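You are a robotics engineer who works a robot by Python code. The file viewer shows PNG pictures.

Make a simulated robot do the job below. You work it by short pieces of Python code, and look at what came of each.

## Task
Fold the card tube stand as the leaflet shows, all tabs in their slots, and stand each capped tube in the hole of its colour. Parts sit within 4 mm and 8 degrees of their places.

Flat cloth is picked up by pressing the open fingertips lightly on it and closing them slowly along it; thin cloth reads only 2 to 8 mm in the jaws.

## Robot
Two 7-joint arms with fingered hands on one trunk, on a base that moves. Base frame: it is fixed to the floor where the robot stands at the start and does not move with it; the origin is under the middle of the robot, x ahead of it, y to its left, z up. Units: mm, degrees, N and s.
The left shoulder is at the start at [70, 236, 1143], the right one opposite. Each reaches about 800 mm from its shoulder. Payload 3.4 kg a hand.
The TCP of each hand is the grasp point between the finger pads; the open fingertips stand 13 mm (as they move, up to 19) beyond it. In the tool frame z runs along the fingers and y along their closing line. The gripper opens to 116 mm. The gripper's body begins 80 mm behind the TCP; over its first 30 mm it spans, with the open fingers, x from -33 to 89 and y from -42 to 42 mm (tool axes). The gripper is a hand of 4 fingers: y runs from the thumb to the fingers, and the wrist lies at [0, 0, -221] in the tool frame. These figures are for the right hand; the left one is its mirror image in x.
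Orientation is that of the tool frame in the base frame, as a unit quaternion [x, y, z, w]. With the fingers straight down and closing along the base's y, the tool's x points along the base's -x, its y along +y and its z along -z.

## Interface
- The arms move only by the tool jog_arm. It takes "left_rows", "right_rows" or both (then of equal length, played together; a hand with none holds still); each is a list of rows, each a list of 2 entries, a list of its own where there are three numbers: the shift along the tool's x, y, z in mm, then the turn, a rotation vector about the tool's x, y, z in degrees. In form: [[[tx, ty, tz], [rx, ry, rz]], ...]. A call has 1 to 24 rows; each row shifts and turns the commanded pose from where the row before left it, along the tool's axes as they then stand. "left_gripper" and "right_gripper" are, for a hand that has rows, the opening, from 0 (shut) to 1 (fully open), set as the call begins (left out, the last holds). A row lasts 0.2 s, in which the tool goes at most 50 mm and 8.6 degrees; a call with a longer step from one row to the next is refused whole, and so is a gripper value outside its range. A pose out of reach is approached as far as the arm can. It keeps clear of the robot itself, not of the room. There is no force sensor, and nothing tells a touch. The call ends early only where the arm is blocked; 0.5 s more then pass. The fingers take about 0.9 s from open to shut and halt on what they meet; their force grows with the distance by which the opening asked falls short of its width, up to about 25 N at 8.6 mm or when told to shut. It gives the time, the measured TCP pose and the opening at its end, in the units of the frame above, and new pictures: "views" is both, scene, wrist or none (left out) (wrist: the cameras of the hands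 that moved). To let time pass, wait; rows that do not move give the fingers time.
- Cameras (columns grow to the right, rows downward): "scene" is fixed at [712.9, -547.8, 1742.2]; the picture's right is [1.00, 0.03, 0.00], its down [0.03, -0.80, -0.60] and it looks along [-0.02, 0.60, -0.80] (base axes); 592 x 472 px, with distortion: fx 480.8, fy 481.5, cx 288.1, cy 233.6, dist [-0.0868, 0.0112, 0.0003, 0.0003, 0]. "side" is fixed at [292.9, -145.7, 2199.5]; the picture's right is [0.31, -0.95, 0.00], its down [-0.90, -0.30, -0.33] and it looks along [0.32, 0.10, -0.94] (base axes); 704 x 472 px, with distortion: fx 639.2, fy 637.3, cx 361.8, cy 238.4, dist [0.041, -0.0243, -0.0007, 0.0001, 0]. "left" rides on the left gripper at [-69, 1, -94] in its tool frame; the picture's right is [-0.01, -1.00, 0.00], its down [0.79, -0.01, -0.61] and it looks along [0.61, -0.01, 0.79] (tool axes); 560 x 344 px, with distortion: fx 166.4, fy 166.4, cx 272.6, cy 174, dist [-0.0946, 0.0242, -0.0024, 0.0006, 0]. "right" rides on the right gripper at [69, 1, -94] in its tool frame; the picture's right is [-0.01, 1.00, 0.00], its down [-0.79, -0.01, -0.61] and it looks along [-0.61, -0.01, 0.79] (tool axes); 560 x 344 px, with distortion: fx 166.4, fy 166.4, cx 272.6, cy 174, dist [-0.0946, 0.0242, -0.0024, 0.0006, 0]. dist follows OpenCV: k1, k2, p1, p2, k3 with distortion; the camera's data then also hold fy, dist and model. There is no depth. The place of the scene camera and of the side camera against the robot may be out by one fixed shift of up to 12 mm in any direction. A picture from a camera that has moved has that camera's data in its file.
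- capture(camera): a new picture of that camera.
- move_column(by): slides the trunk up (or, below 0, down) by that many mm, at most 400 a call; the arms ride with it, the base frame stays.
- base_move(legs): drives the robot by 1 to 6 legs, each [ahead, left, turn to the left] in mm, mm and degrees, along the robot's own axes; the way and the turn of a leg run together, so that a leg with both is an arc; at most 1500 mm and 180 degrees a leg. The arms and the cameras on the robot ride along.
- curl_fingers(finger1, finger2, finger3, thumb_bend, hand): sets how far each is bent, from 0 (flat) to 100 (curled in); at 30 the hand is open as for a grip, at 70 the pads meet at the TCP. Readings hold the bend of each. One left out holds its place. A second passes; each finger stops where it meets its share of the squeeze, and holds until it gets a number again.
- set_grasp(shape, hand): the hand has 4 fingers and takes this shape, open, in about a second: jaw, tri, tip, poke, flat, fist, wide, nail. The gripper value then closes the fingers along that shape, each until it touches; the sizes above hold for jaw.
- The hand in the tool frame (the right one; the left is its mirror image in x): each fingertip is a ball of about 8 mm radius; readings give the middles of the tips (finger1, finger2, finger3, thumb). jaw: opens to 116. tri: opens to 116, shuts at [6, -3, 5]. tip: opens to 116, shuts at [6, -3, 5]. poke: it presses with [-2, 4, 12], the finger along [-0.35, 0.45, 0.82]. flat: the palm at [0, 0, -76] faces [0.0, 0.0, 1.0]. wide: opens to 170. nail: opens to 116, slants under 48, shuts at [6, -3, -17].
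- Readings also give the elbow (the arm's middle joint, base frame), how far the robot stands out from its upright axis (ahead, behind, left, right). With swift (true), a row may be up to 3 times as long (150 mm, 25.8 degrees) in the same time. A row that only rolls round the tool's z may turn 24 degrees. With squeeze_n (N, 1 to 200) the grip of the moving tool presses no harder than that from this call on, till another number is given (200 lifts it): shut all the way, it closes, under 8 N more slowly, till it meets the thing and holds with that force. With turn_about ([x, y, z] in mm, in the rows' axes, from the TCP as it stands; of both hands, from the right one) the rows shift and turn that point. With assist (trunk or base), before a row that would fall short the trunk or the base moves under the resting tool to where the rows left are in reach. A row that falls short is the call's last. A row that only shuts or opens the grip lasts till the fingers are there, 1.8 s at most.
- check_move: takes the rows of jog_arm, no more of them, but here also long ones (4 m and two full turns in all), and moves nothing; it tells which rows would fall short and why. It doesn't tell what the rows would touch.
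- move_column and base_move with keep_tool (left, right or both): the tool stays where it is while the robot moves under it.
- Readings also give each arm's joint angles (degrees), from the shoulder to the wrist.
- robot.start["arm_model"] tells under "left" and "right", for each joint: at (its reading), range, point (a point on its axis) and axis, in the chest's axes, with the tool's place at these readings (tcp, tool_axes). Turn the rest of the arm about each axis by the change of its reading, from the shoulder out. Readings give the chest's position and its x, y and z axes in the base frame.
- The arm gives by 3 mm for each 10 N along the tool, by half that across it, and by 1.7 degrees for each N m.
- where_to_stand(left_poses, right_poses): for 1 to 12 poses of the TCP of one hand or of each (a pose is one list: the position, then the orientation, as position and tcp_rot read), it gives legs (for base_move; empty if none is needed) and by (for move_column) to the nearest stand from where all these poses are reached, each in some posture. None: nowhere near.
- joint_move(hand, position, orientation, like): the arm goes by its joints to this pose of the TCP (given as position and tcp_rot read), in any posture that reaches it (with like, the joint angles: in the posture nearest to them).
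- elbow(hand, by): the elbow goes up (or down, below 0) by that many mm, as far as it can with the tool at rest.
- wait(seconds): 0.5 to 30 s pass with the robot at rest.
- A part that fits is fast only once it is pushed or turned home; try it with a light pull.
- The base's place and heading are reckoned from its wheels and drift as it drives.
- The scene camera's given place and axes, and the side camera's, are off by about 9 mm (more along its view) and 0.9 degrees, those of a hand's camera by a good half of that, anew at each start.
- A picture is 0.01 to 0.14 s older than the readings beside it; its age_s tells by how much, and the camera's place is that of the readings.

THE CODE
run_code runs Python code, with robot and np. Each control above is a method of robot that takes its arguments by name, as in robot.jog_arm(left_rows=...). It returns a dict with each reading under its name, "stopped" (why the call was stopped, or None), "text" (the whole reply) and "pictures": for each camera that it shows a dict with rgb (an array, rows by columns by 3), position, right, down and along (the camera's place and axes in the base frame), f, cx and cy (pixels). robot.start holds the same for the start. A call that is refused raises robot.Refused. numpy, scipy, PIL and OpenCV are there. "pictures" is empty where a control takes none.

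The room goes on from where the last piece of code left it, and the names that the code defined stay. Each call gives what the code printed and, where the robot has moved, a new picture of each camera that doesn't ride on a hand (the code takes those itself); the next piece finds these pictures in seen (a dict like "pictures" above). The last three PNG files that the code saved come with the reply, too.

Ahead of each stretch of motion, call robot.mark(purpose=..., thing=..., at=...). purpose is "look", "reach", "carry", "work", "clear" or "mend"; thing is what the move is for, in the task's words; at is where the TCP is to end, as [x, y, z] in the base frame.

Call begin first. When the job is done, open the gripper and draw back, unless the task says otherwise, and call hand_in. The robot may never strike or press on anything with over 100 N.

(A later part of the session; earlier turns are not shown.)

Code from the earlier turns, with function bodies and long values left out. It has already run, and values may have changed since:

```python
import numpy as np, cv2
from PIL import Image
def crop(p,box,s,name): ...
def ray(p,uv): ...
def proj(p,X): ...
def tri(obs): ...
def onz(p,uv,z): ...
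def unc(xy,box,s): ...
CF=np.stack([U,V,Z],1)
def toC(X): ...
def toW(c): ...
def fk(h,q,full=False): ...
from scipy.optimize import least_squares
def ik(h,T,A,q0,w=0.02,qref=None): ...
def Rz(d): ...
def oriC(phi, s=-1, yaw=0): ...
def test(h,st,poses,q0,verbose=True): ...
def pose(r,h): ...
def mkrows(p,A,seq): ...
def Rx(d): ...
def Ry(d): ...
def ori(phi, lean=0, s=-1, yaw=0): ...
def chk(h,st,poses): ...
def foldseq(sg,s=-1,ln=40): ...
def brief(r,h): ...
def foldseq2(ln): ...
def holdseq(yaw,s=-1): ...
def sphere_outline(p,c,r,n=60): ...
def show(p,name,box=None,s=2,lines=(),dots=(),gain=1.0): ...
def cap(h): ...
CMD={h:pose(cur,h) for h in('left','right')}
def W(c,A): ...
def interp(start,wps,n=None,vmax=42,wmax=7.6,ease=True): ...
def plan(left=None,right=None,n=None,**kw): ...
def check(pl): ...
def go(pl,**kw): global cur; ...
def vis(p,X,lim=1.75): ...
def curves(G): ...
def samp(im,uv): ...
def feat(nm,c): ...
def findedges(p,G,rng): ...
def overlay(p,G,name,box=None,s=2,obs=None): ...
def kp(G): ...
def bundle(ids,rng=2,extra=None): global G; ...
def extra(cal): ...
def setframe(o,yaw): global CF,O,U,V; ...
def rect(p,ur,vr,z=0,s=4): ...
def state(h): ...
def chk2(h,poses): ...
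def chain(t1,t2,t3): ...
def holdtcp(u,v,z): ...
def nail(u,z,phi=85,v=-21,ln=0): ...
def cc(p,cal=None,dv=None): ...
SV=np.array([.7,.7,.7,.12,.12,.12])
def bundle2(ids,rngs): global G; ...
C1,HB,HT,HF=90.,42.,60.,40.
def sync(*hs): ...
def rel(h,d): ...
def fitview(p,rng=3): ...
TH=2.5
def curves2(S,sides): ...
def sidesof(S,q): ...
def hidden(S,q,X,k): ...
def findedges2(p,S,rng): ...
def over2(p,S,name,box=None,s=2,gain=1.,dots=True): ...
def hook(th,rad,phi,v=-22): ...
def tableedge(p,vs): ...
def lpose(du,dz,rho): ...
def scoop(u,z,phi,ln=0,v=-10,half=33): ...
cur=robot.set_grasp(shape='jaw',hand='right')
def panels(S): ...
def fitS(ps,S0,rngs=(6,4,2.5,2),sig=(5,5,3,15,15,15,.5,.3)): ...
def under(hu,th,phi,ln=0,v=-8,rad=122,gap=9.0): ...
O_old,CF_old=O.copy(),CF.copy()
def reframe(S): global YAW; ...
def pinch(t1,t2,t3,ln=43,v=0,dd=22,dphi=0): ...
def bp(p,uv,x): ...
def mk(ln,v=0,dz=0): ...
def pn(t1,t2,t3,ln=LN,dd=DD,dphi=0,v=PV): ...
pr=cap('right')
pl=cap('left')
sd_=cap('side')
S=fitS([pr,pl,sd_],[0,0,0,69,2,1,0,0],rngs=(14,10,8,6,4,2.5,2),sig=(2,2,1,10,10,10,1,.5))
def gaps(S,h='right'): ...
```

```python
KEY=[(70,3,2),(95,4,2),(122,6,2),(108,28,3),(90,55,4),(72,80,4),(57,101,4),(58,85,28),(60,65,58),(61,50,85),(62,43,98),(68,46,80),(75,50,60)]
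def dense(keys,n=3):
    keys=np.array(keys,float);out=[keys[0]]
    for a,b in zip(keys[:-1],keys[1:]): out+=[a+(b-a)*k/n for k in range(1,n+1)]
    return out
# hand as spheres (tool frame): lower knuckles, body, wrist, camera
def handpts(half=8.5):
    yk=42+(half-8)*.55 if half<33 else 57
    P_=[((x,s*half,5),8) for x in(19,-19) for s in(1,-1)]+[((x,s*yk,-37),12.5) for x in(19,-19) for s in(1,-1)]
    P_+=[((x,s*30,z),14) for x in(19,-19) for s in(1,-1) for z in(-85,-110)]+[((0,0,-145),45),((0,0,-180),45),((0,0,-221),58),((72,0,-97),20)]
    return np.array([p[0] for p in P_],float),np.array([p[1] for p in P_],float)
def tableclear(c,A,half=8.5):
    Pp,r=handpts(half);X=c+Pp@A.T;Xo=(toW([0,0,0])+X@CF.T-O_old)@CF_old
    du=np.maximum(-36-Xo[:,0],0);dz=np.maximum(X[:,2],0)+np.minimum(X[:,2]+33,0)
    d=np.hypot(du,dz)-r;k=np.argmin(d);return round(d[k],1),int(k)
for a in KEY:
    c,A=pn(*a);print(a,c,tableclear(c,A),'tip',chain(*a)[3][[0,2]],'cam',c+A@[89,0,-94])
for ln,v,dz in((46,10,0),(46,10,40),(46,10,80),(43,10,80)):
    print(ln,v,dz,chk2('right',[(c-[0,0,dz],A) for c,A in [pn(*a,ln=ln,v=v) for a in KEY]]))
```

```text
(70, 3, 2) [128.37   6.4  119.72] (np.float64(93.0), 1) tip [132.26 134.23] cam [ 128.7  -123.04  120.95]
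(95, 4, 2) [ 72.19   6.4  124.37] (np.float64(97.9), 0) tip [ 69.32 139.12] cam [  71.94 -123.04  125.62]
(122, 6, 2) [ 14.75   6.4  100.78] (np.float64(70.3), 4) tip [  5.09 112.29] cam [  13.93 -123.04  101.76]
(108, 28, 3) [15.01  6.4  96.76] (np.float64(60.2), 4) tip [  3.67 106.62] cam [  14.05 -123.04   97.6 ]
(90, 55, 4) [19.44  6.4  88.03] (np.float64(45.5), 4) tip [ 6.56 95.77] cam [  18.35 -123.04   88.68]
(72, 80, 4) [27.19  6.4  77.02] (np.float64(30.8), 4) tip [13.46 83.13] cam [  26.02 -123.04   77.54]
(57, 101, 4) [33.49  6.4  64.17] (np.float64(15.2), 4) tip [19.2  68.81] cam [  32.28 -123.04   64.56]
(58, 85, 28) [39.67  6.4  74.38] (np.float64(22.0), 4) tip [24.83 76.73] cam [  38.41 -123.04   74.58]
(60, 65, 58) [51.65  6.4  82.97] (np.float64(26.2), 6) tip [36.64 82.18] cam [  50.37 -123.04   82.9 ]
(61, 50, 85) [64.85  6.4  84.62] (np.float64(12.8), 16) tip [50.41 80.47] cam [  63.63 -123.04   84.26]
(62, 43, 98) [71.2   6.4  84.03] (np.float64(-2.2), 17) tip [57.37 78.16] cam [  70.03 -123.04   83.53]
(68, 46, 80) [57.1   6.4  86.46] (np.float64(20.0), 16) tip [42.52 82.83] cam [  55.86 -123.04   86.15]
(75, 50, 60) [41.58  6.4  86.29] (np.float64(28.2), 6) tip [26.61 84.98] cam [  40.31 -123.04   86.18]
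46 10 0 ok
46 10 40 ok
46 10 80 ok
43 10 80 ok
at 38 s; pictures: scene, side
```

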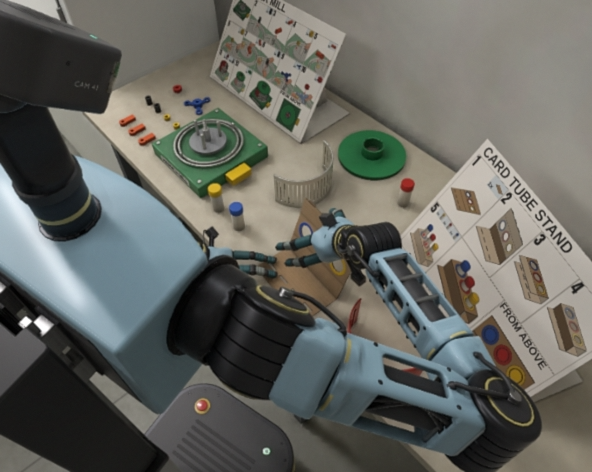

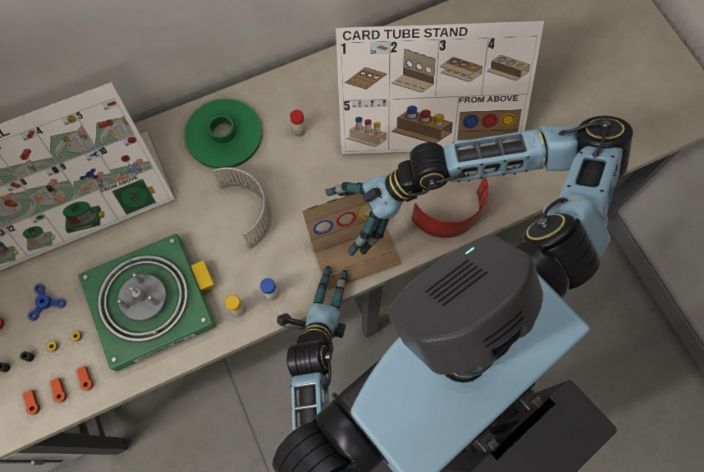

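```python
S=reframe(S);sync('right')
robot.mark(purpose='reach',thing='card: front wall panel',at=toW(pn(76,3,2,dd=21.8)[0]).tolist())
go(plan(right=[W(*pn(76,3,2,dd=21.8))],n=4),right_gripper=0.3)
robot.mark(purpose='work',thing='card: crease the back wall past upright (step 2)',at=toW(pn(120,8,2)[0]).tolist())
go({'right':[CMD['right']]},right_gripper=0.0)
go(plan(right=[W(*pn(*a,dd=21.8)) for a in dense([(76,3,2),(120,8,2)],8)],vmax=14,wmax=6));state('left')
pr=cap('right');pl=cap('left');sd_=cap('side');sc=cap('scene')
S=fitS([pr,pl,sd_],[0,0,0,120,8,2,0,0],rngs=(14,10,8,6,4,2.5,2),sig=(2,2,1,10,10,10,1,.5));gaps(S)
over2(pr,S,'a.png',gain=1.4);over2(pl,S,'b.png',gain=1.3);print(toC(cur['right_elbow']))
```

```text
right tcpC [116.65   7.38 123.81] meas-cmd(C) [1.09 0.97 0.45] rot(tool) [-0.35  0.35  0.02] open 79.7 q [ 40.  62. -60. 115. -86.  48.  59.]
   tipsC [[84.0, -1.9, 112.0], [87.6, 23.5, 138.1], [148.6, 24.6, 128.6], [175.6, -1.2, 96.8]] bend [55.0, 54.0, 54.0, 31.0]
right tcpC [116.09   7.29 124.31] meas-cmd(C) [0.53 0.89 0.95] rot(tool) [-0.    0.08  0.47] open 26.0 q [ 40.  62. -60. 115. -86.  48.  59.]
   tipsC [[112.1, -8.4, 113.5], [114.7, 19.1, 139.9], [127.7, 19.9, 137.4], [135.9, -2.7, 104.5]] bend [75.0, 73.0, 71.0, 59.0]
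right tcpC [ 16.21   4.9  100.31] meas-cmd(C) [ 0.4  -1.5  -1.46] rot(tool) [-0.22 -0.04  0.31] open 24.7 q [ -42.   20.  -18.  143. -163.   41.   24.]
   tipsC [[23.5, -10.6, 91.6], [3.4, 16.7, 109.5], [13.7, 18.1, 116.4], [44.2, -4.9, 102.2]] bend [75.0, 73.0, 71.0, 59.0]
left tcpC [-12.03  82.82 -39.59] meas-cmd(C) [-0.91 -2.5   2.  ] rot(tool) [ 1.13 -0.24 -0.  ] open 114.7 q [ -22.   20.  -31.  114. -157.   42.  -26.]
   tipsC [[-36.6, 122.2, -91.0], [-57.7, 90.4, -90.0], [18.1, 39.7, 4.1], [38.5, 72.5, 5.0]] bend [30.0, 30.0, 30.0, 31.0]
S [  2.26  -0.49   2.   115.46   9.76  22.44   1.     0.3 ] sd [0.28 0.23 0.14 0.29 0.52 0.72 0.26 0.38] rms 0.76 [43, 105, 119]
   right true-reading (C) [-0.32  0.01 -0.01]
   left true-reading (C) [-0.06  0.02 -0.38]
   hinges/tip (C) [[92.2, 2.6, 0.6], [73.5, 2.0, 38.2], [38.1, 0.8, 86.6], [3.9, -0.4, 107.4]]
['panel3 along 15.4 normal 3.5', 'panel3 along 41.0 normal -1.8', 'panel3 along 35.7 normal -13.0', 'panel3 along 3.0 normal -16.4']
[-288.64 -375.35  210.91]
at 48 s; pictures: scene, side, a.png, b.png
```

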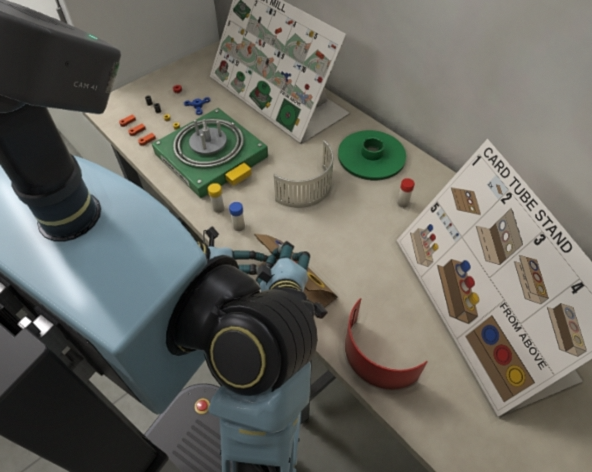

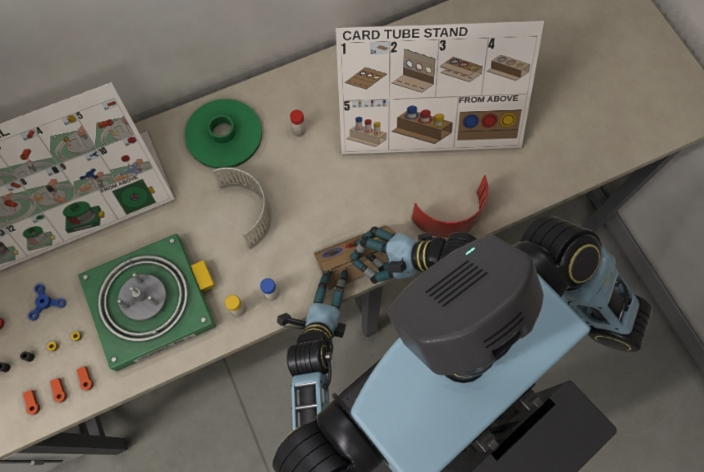

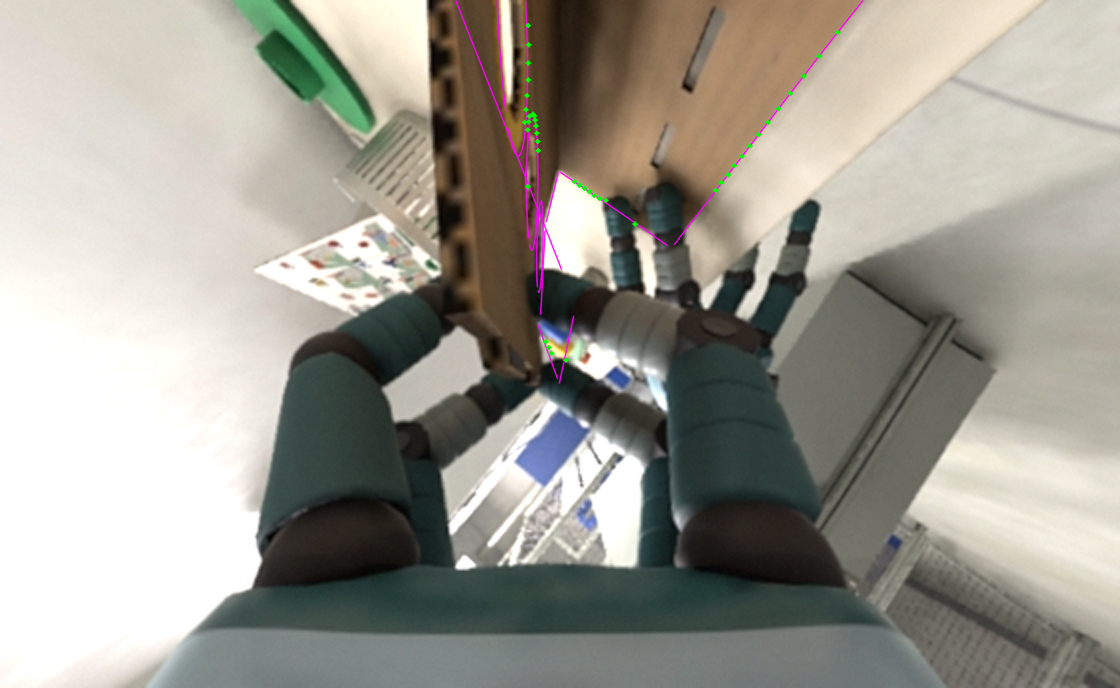

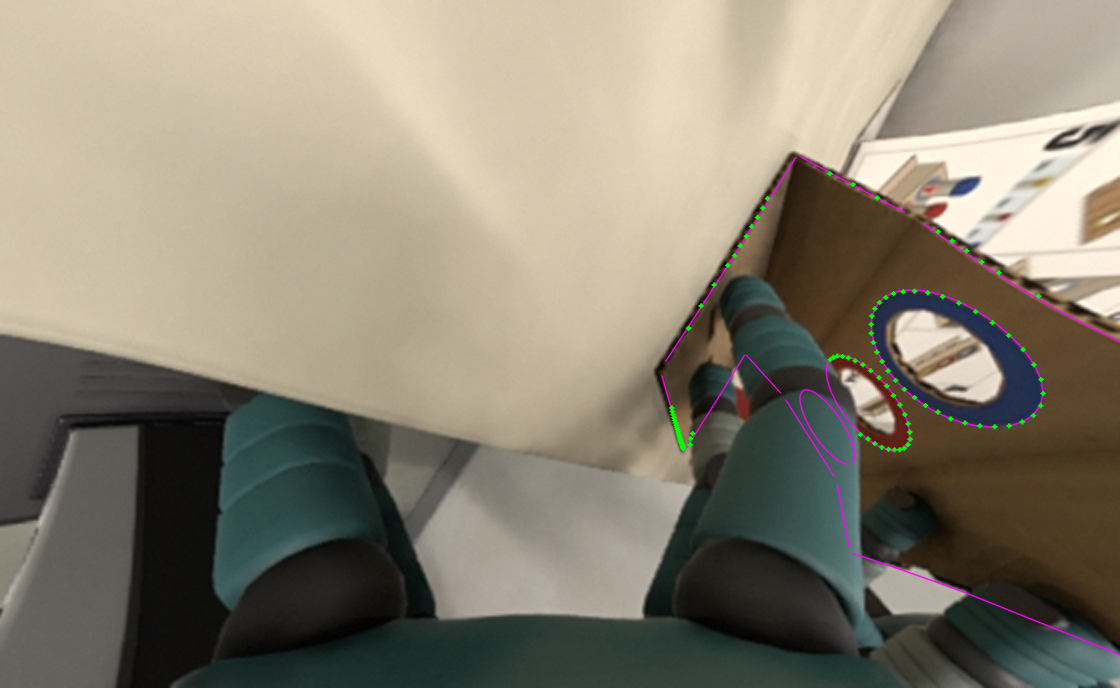

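```python
print(cur['right_fingertips'])
show(pr,'a.png',(190,100,340,230),8,gain=1.6)
show(pl,'b.png',(400,200,560,344),7,gain=2.2)
Image.fromarray(np.hstack([show(sd_,None,(305,215,405,295),8,gain=1.5),show(sc,None,(245,225,345,305),8,gain=1.5)])).save('c.png')
```

```text
[[18.9, -0.1, -3.3], [-19.1, 4.0, -2.1], [-19.2, -8.3, -0.2], [18.6, -22.8, 4.3]]
at 48 s; pictures: a.png, b.png, c.png
```

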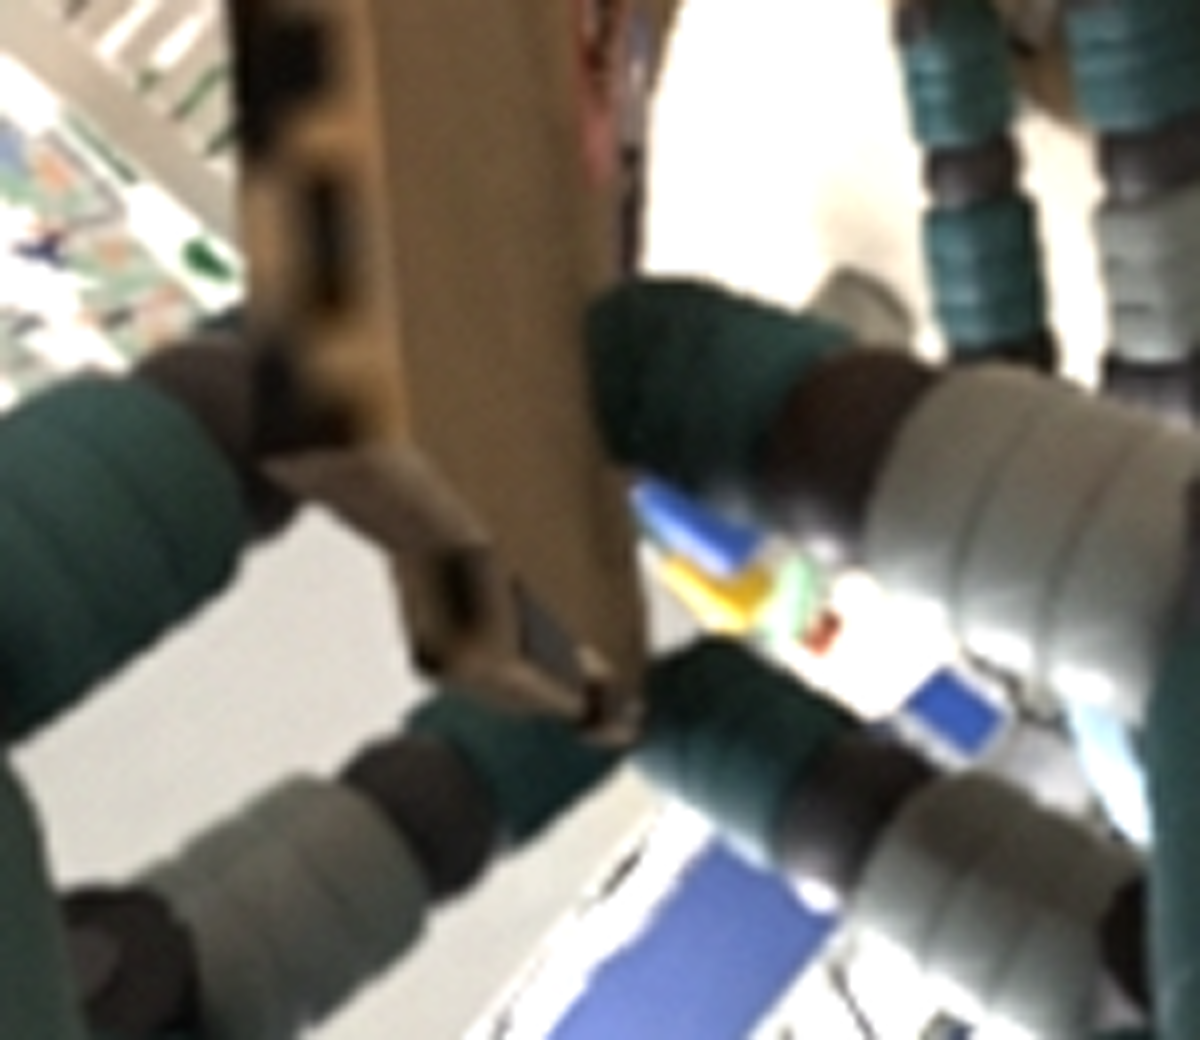

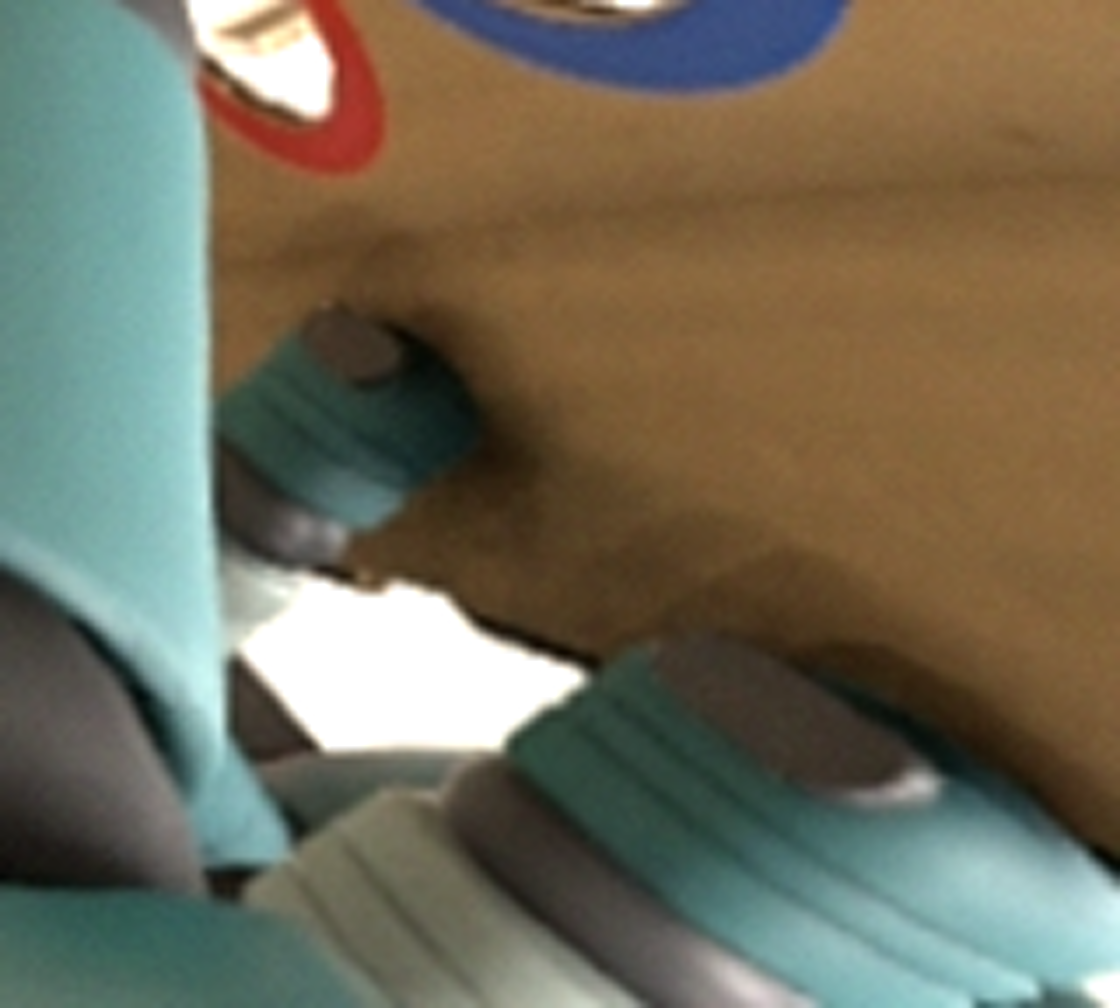

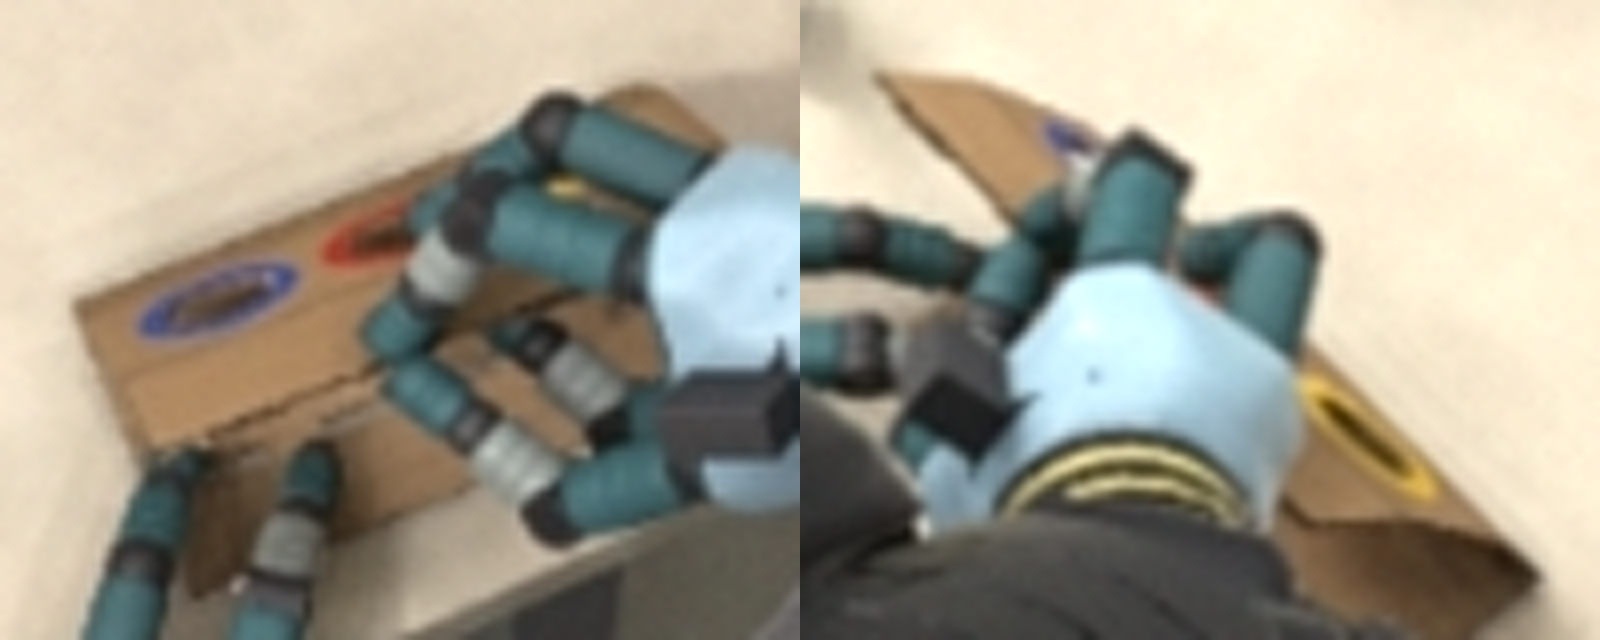

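```python
def mp(S,k,a,v,side):
    o,d,n,vv,L=panels(S)[k];return o+a*d+v*vv+side*TH/2*n
def fitS(ps,S0,rngs=(6,4,2.5,2),sig=(5,5,3,15,15,15,.5,.3),pts=(),quiet=False):
    S=np.array(S0,float);S0=S.copy();hv=[p for p in ps if p['cam'] in('left','right')]
    for p in hv: p['dv']=np.zeros(6)
    for rg in ((None,) if pts else ())+tuple(rngs):
        ob=[findedges2(p,S,rg if p['f']<300 else max(2,rg/2)) for p in ps] if rg else []
        def f(x):
            res=[];dv={p['id']:x[8+6*k:14+6*k] for k,p in enumerate(hv)}
            for p,(ix,uv,nn,sd) in zip(ps,ob):
                if len(ix)==0: continue
                X=np.vstack([c[2] for c in curves2(x[:8],sd)])
                e=((proj(cc(p,None,dv.get(p['id'])),X[ix])-uv)*nn).sum(1)/(.6 if rg<3 else rg/4)
                res+=list(np.sign(e)*np.sqrt(2*np.log1p(e*e/2)))
            for p,m,uv,sg in pts: res+=list((proj(cc(p,None,dv.get(p['id'])),mp(x[:8],*m))[0]-uv)/sg)
            return np.r_[res,(x[:8]-S0)/sig,np.ravel([d/SV for d in dv.values()])]
        s=least_squares(f,np.r_[S,np.ravel([p['dv'] for p in hv])]);S=s.x[:8].copy()
        for k,p in enumerate(hv): p['dv']=s.x[8+6*k:14+6*k].copy()
    print('S',S,'sd',np.sqrt(np.diag(np.linalg.inv(s.jac.T@s.jac)))[:8],'rms %.2f'%np.sqrt(np.mean(s.fun**2)),[len(o[0]) for o in ob])
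    for p,o in zip(ps,ob): p['obs']=o
    if pts: print('   pt err',[np.round(proj(cc(p),mp(S,*m))[0]-uv,1).tolist() for p,m,uv,sg in pts])
    for p in hv: print('  ',p['cam'],'true-reading (C)',(np.stack([p['right'],p['down'],p['along']],1)@p['dv'][:3])@CF)
    print('   hinges/tip (C)',[toC(o+d*L).round(1).tolist() for o,d,n,v,L in panels(S)])
    return S
b8=((190,100),8)
S=fitS([pr,pl,sd_,sc],[1,0,1.5,116,9,14,0.5,0],rngs=(4,2.5,2),sig=(3,3,2,10,10,10,1,.5),pts=[(pr,(3,40,-85,1),unc((410,445),*b8),1.5),(sd_,(3,40,85,-1),unc((150,462),(305,215),8),.7),(sd_,(3,0,85,-1),unc((127,377),(305,215),8),.7),(sc,(3,40,85,-1),unc((875-800,72),(245,225),8),.7),(sc,(2,0,-85,-1),unc((1470-800,520),(245,225),8),1.5)]);gaps(S)
over2(pr,S,'a.png',(170,0,470,230),4,gain=1.4);over2(pl,S,'b.png',(300,40,560,344),3,gain=1.6)
Image.fromarray(np.hstack([over2(sd_,S,None,(305,215,405,295),8,gain=1.5),over2(sc,S,None,(245,225,345,315),8,gain=1.5)[:640]])).save('c.png')
```

```text
S [  2.22  -0.56   2.23 115.7    8.87  10.51   0.9    0.32] sd [0.25 0.18 0.09 0.25 0.4  0.33 0.22 0.34] rms 0.80 [79, 101, 125, 97]
   pt err [[-4.1, 1.6], [0.6, -1.5], [-1.0, 0.5], [0.3, -0.2], [4.0, 2.1]]
   right true-reading (C) [-0.6   1.35  0.17]
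   left true-reading (C) [-0.28  0.36 -0.34]
   hinges/tip (C) [[92.1, 2.9, 0.5], [73.4, 2.2, 38.0], [38.6, 0.9, 86.9], [9.8, -0.3, 114.7]]
['panel3 along 14.4 normal 7.4', 'panel3 along 40.5 normal 7.7', 'panel3 along 37.8 normal -4.4', 'panel3 along 6.8 normal -14.8']
at 48 s; pictures: a.png, b.png, c.png
```

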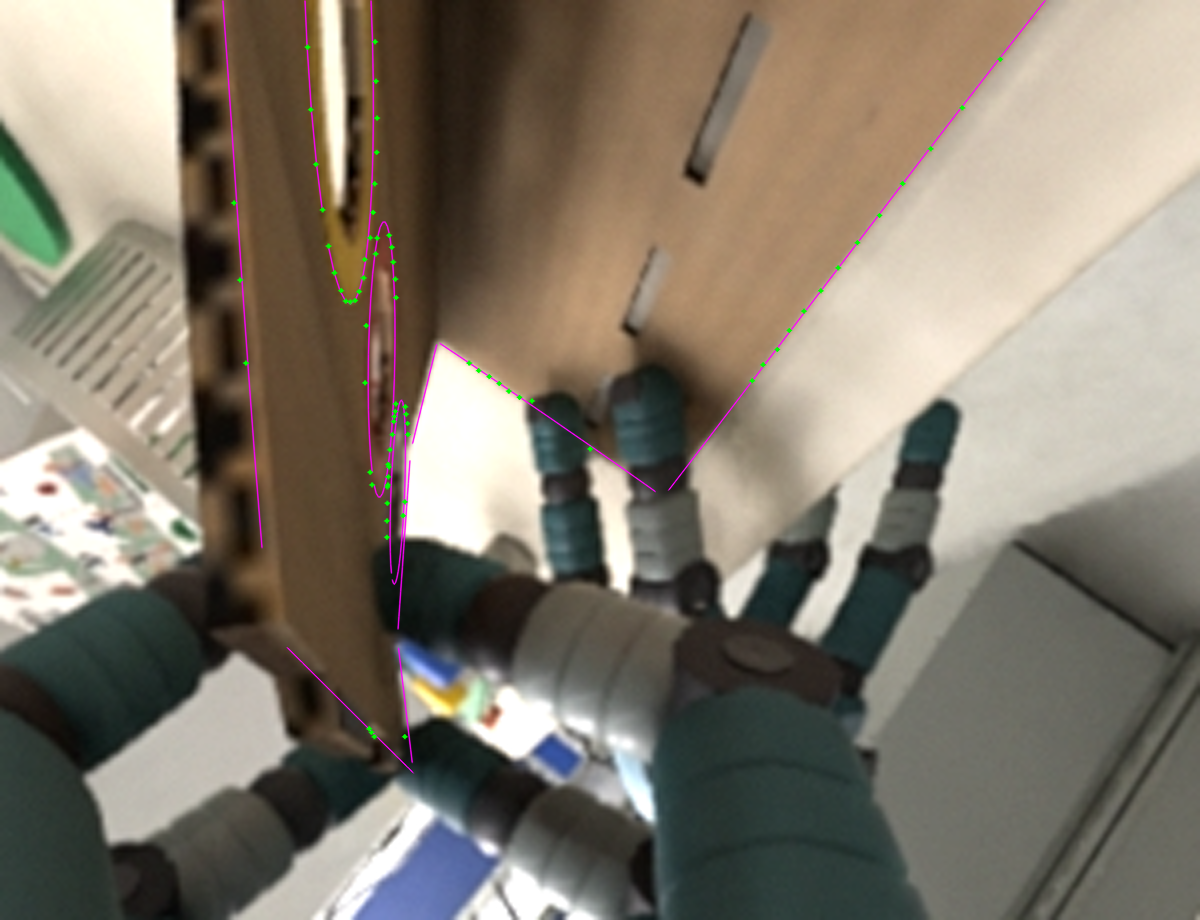

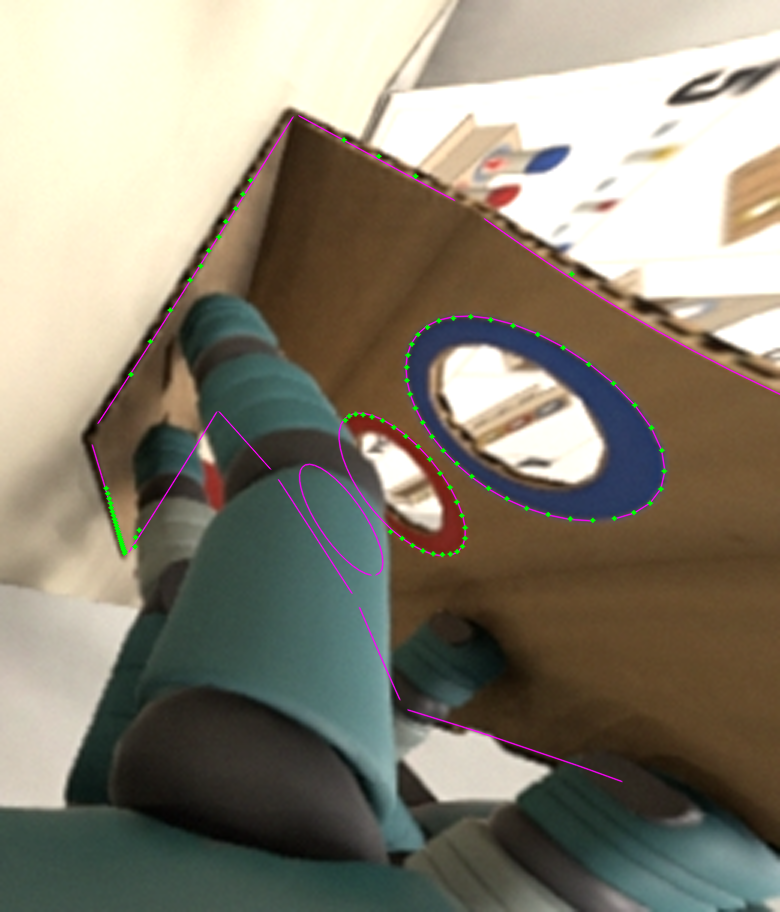

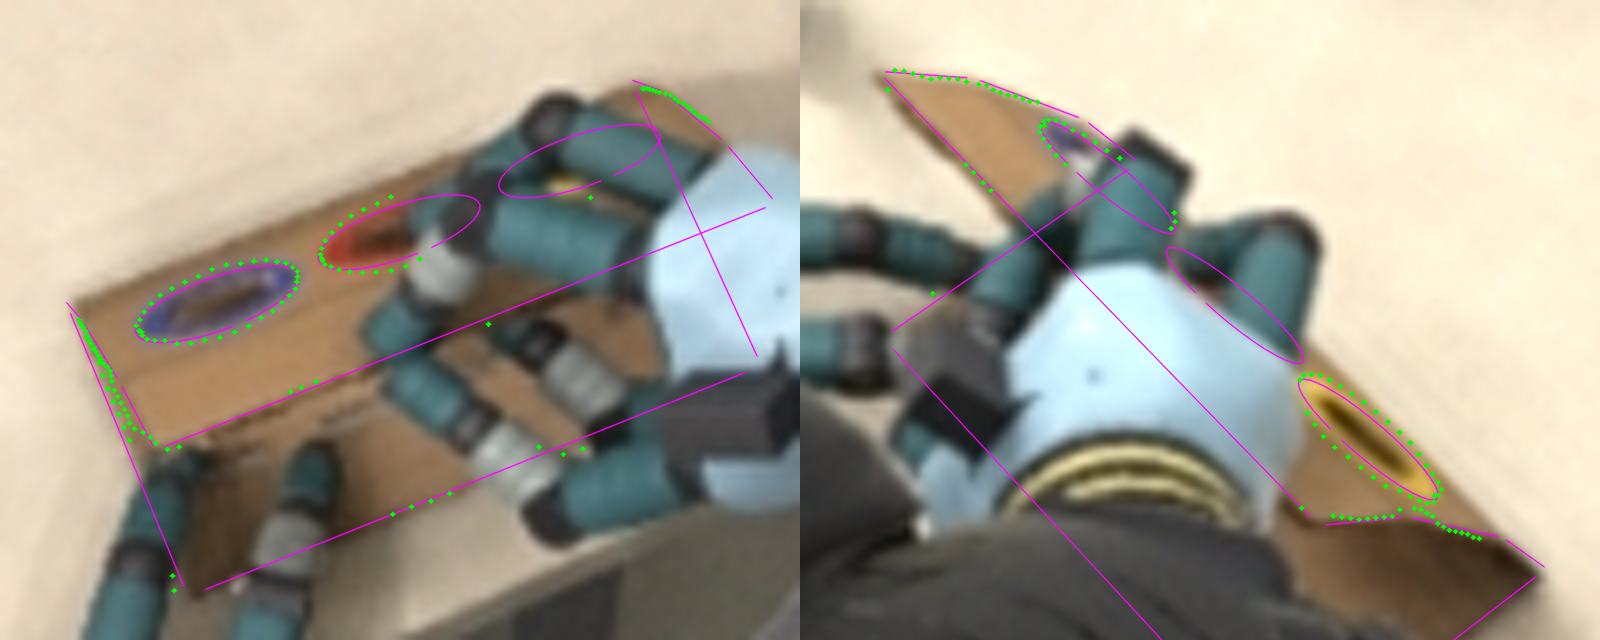

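```python
S=reframe(S);sync('right')
def chain(t1,t2,t3):
    a=np.radians(np.cumsum([t1,t2,t3]));d=np.stack([np.cos(a),0*a,np.sin(a)],1)
    p1=np.array([C1,0,-0.5]);p2=p1+HB*d[0];p3=p2+HT*d[1];return p1,p2,p3,p3+HF*d[2],d
tg=pn(118,9,6,dd=18.3,v=8);print(tg[0],toC(CMD['right'][0]),chk2('right',[tg]))
robot.mark(purpose='mend',thing='card: front wall panel, grip deeper',at=toW(tg[0]).tolist())
go(plan(right=[W(*tg)],n=3),right_gripper=0.1)
pr=cap('right');pl=cap('left');sd_=cap('side');sc=cap('scene')
S=fitS([pr,pl,sd_,sc],[0,0,0,115,9,6,0.3,0.3],rngs=(8,6,4,2.5,2),sig=(3,3,2,10,10,5,1,.5));gaps(S);print(cur['right_fingertips'])
over2(pr,S,'a.png',(170,0,470,230),4,gain=1.4);over2(pl,S,'b.png',(300,40,560,344),3,gain=1.6);
```

```text
[ 19.32   4.4  100.43] [ 14.19   4.92 100.31] ok
right tcpC [ 19.59   6.25 101.91] meas-cmd(C) [0.27 1.85 1.48] rot(tool) [ 0.22 -0.05 -0.12] open 24.6 q [ -42.   18.  -16.  142. -158.   40.   15.]
   tipsC [[27.2, -9.5, 93.3], [6.3, 18.0, 110.3], [18.0, 19.2, 118.9], [47.4, -3.6, 105.6]] bend [75.0, 74.0, 70.0, 59.0]
S [  2.68  -0.33   1.96 113.58   9.59  13.85   0.53   0.29] sd [0.25 0.2  0.1  0.25 0.4  0.48 0.24 0.35] rms 0.77 [83, 123, 111, 86]
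   right true-reading (C) [-0.73  1.35  0.59]
   left true-reading (C) [0.58 0.01 0.12]
   hinges/tip (C) [[92.6, 2.7, -0.1], [75.5, 2.2, 38.2], [42.2, 1.0, 88.1], [12.7, 0.0, 115.1]]
['panel3 along 14.8 normal 6.5', 'panel3 along 41.0 normal 7.5', 'panel3 along 38.1 normal -6.8', 'panel3 along 8.1 normal -16.3']
[[19.2, 0.3, -3.4], [-19.1, 4.0, -2.1], [-18.7, -10.5, 0.0], [18.6, -22.8, 4.3]]
at 53 s; pictures: scene, side, a.png, b.png
```

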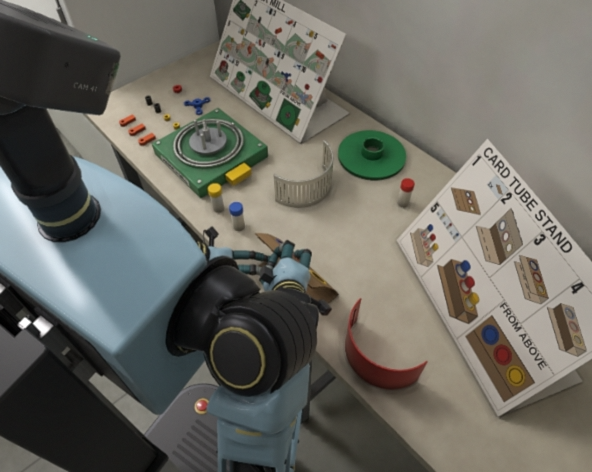

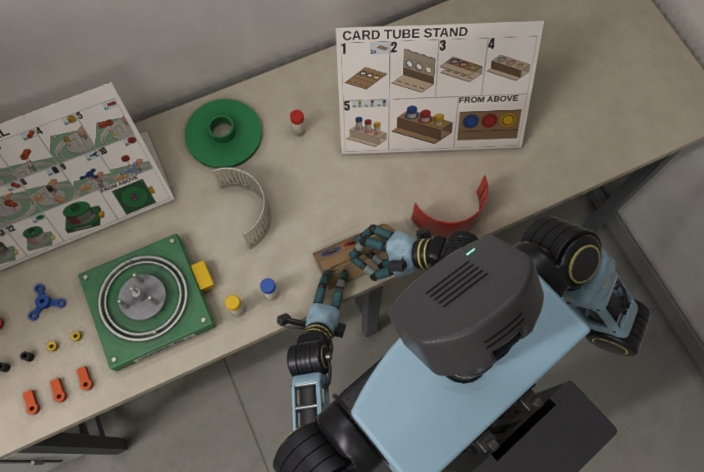

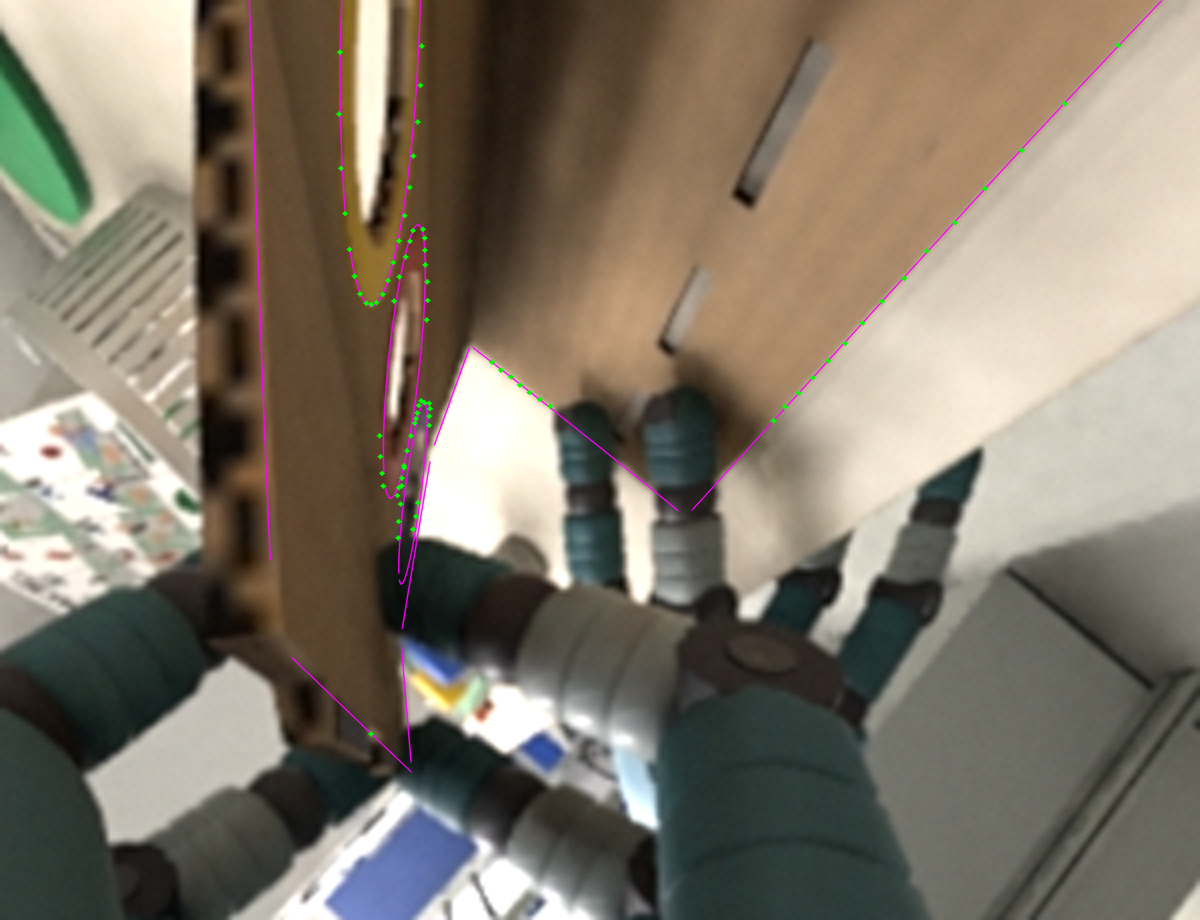

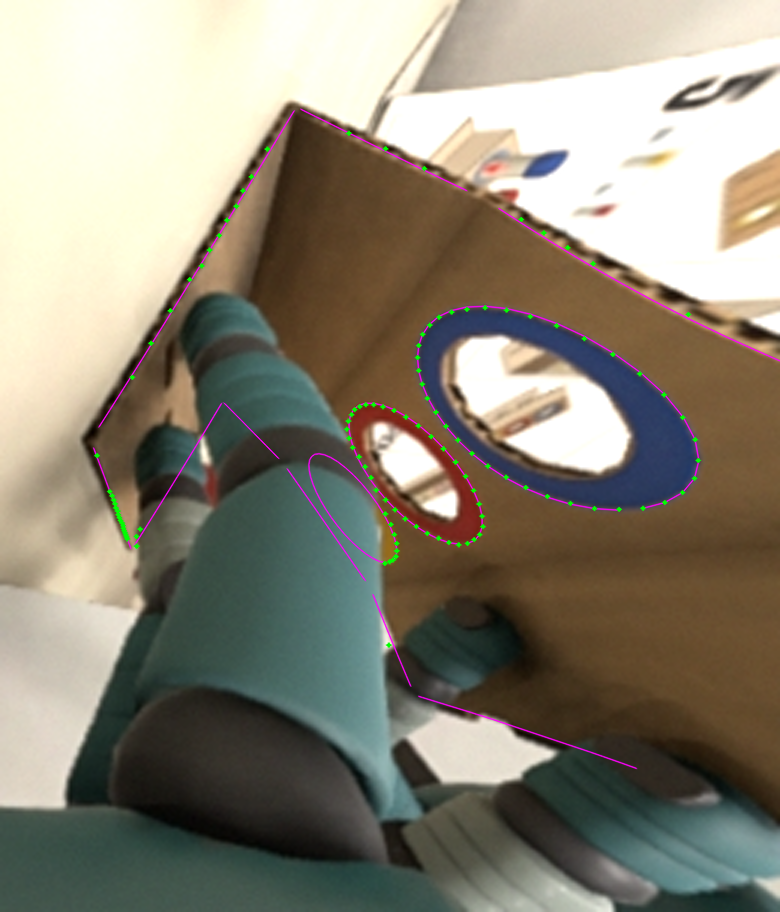

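```python
S=reframe(S)
cur=robot.curl_fingers(finger1=65,finger2=65,hand='right');print(cur['right_bend'],cur['right_fingertips'])
cur=robot.curl_fingers(finger3=69,thumb_bend=69,hand='right');print(cur['right_bend'],cur['right_fingertips'])
sync('right');state('right');state('left')
pr=cap('right');pl=cap('left');sd_=cap('side');sc=cap('scene')
S=fitS([pr,pl,sd_,sc],[0,0,0,115,9,6,0.3,0.3],rngs=(8,6,4,2.5,2),sig=(3,3,2,10,10,5,1,.5));gaps(S)
over2(pr,S,'a.png',(170,0,470,230),4,gain=1.4);over2(pl,S,'b.png',(300,40,560,344),3,gain=1.6);
```

```text
[66.0, 66.0, 70.0, 59.0] [[18.6, 15.1, 1.9], [-19.1, 16.2, 1.2], [-18.7, -10.5, 0.0], [18.6, -22.8, 4.3]]
[66.0, 66.0, 69.0, 69.0] [[18.6, 15.1, 1.9], [-19.1, 16.2, 1.2], [-18.5, -11.9, 0.0], [17.9, -8.2, 3.6]]
right tcpC [ 18.91   5.93 102.21] meas-cmd(C) [0. 0. 0.] rot(tool) [0. 0. 0.] open 7.3 q [ -42.   18.  -16.  142. -159.   40.   15.]
   tipsC [[17.7, -5.7, 81.2], [-1.2, 20.7, 100.4], [18.8, 18.9, 120.0], [35.1, -4.5, 96.7]] bend [66.0, 66.0, 69.0, 69.0]
left tcpC [-12.57  86.38 -38.79] meas-cmd(C) [-2.86 -0.66  2.8 ] rot(tool) [ 1.05 -0.22 -0.18] open 115.6 q [ -22.   20.  -31.  115. -157.   42.  -26.]
   tipsC [[-34.4, 127.4, -90.2], [-57.8, 97.2, -89.1], [14.6, 41.3, 4.8], [37.7, 71.1, 5.2]] bend [30.0, 30.0, 30.0, 30.0]
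S [ -1.31  -0.02  -0.71 120.24   4.61   1.99   0.92   0.5 ] sd [0.27 0.2  0.1  0.3  0.53 0.74 0.28 0.35] rms 0.76 [37, 101, 110, 88]
   right true-reading (C) [ 0.01  0.07 -0.19]
   left true-reading (C) [0.51 0.42 0.08]
   hinges/tip (C) [[88.7, -1.1, 0.7], [66.9, -0.9, 36.6], [31.9, -0.4, 85.3], [7.4, -0.1, 116.9]]
['panel3 along 5.4 normal 13.7', 'panel3 along 32.3 normal 17.2', 'panel3 along 35.6 normal -10.7', 'panel3 along 7.0 normal -9.6']
at 58 s; pictures: scene, side, a.png, b.png
```

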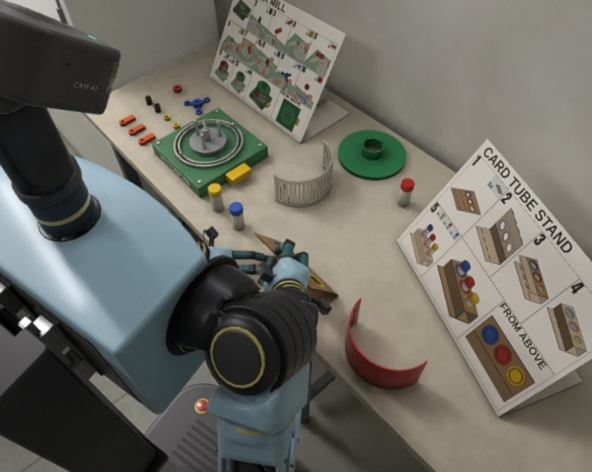

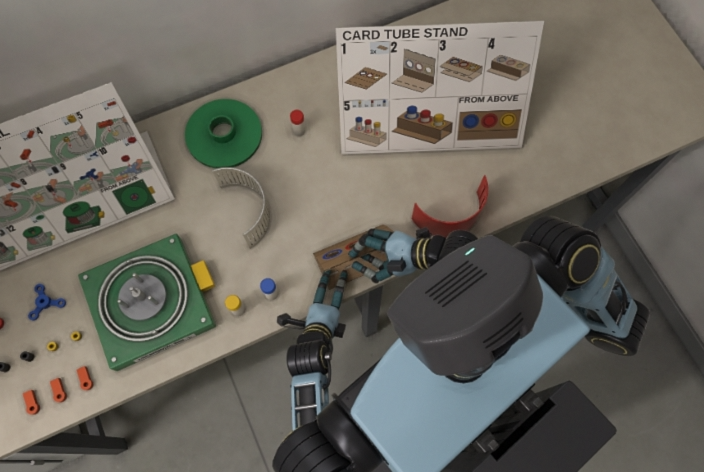

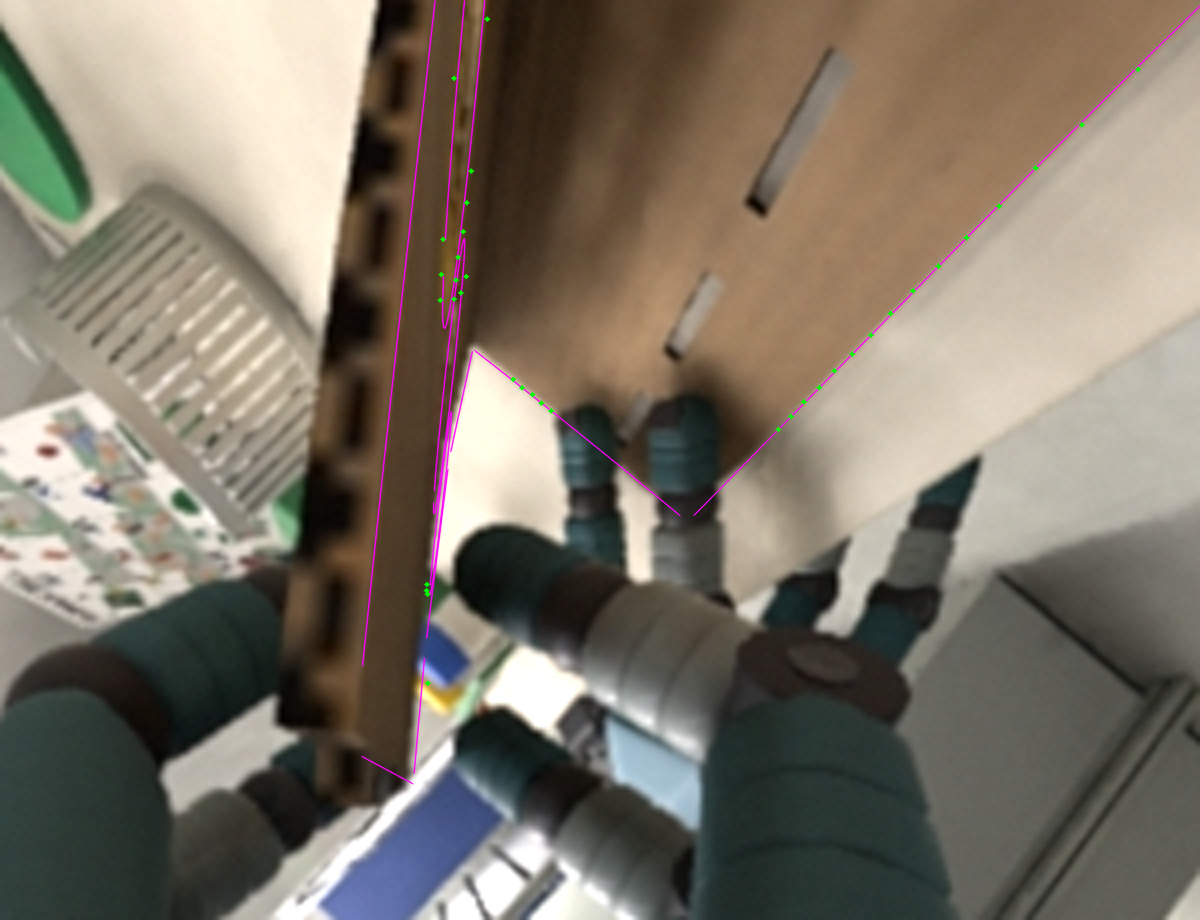

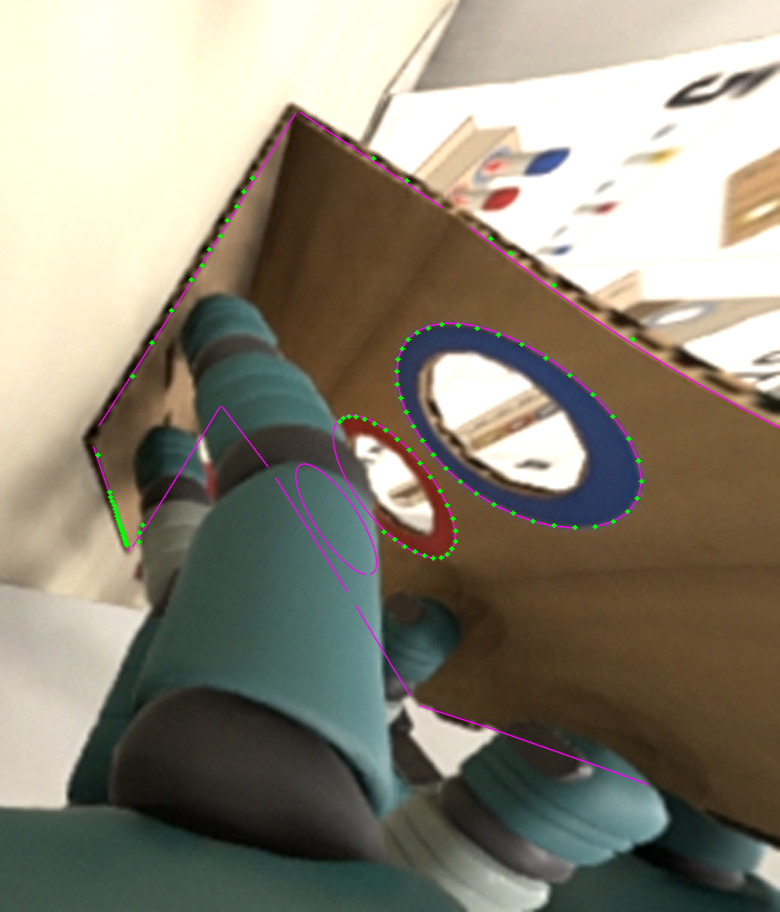

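```python
S=reframe(S)
cur=robot.curl_fingers(finger1=73,finger2=73,finger3=72,thumb_bend=72,hand='right');print(cur['right_bend'],cur['right_fingertips'])
state('right')
pr=cap('right');pl=cap('left');sd_=cap('side');sc=cap('scene')
S=fitS([pr,pl,sd_,sc],S,rngs=(8,6,4,2.5,2),sig=(3,3,2,10,10,5,1,.5));gaps(S)
over2(pr,S,'a.png',(170,0,470,230),4,gain=1.4);
```

```text
[71.0, 71.0, 69.0, 72.0] [[18.5, 7.0, 3.6], [-18.8, 6.4, 2.8], [-19.1, -9.3, 6.2], [19.3, -6.8, 4.5]]
right tcpC [ 19.28   5.47 102.61] meas-cmd(C) [-0.86 -0.72  0.4 ] rot(tool) [ 0.03 -0.12  0.08] open 0.2 q [ -42.   19.  -16.  142. -158.   40.   15.]
   tipsC [[24.9, -4.9, 86.3], [7.0, 20.8, 106.6], [19.9, 23.2, 115.8], [35.7, -5.1, 95.0]] bend [71.0, 71.0, 69.0, 72.0]
S [ -0.24   0.32  -0.24 119.84   4.65   3.07   0.44   0.38] sd [0.25 0.2  0.09 0.27 0.45 0.48 0.23 0.35] rms 0.83 [58, 106, 109, 96]
   right true-reading (C) [-0.98  0.79  0.34]
   left true-reading (C) [ 0.74  0.38 -0.28]
   hinges/tip (C) [[89.8, -0.0, -0.2], [68.6, 0.0, 36.1], [34.2, 0.2, 85.3], [9.6, 0.3, 116.8]]
['panel3 along 6.6 normal 6.7', 'panel3 along 33.6 normal 8.4', 'panel3 along 32.9 normal -7.4', 'panel3 along 6.7 normal -7.1']
at 59 s; pictures: scene, side, a.png
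```

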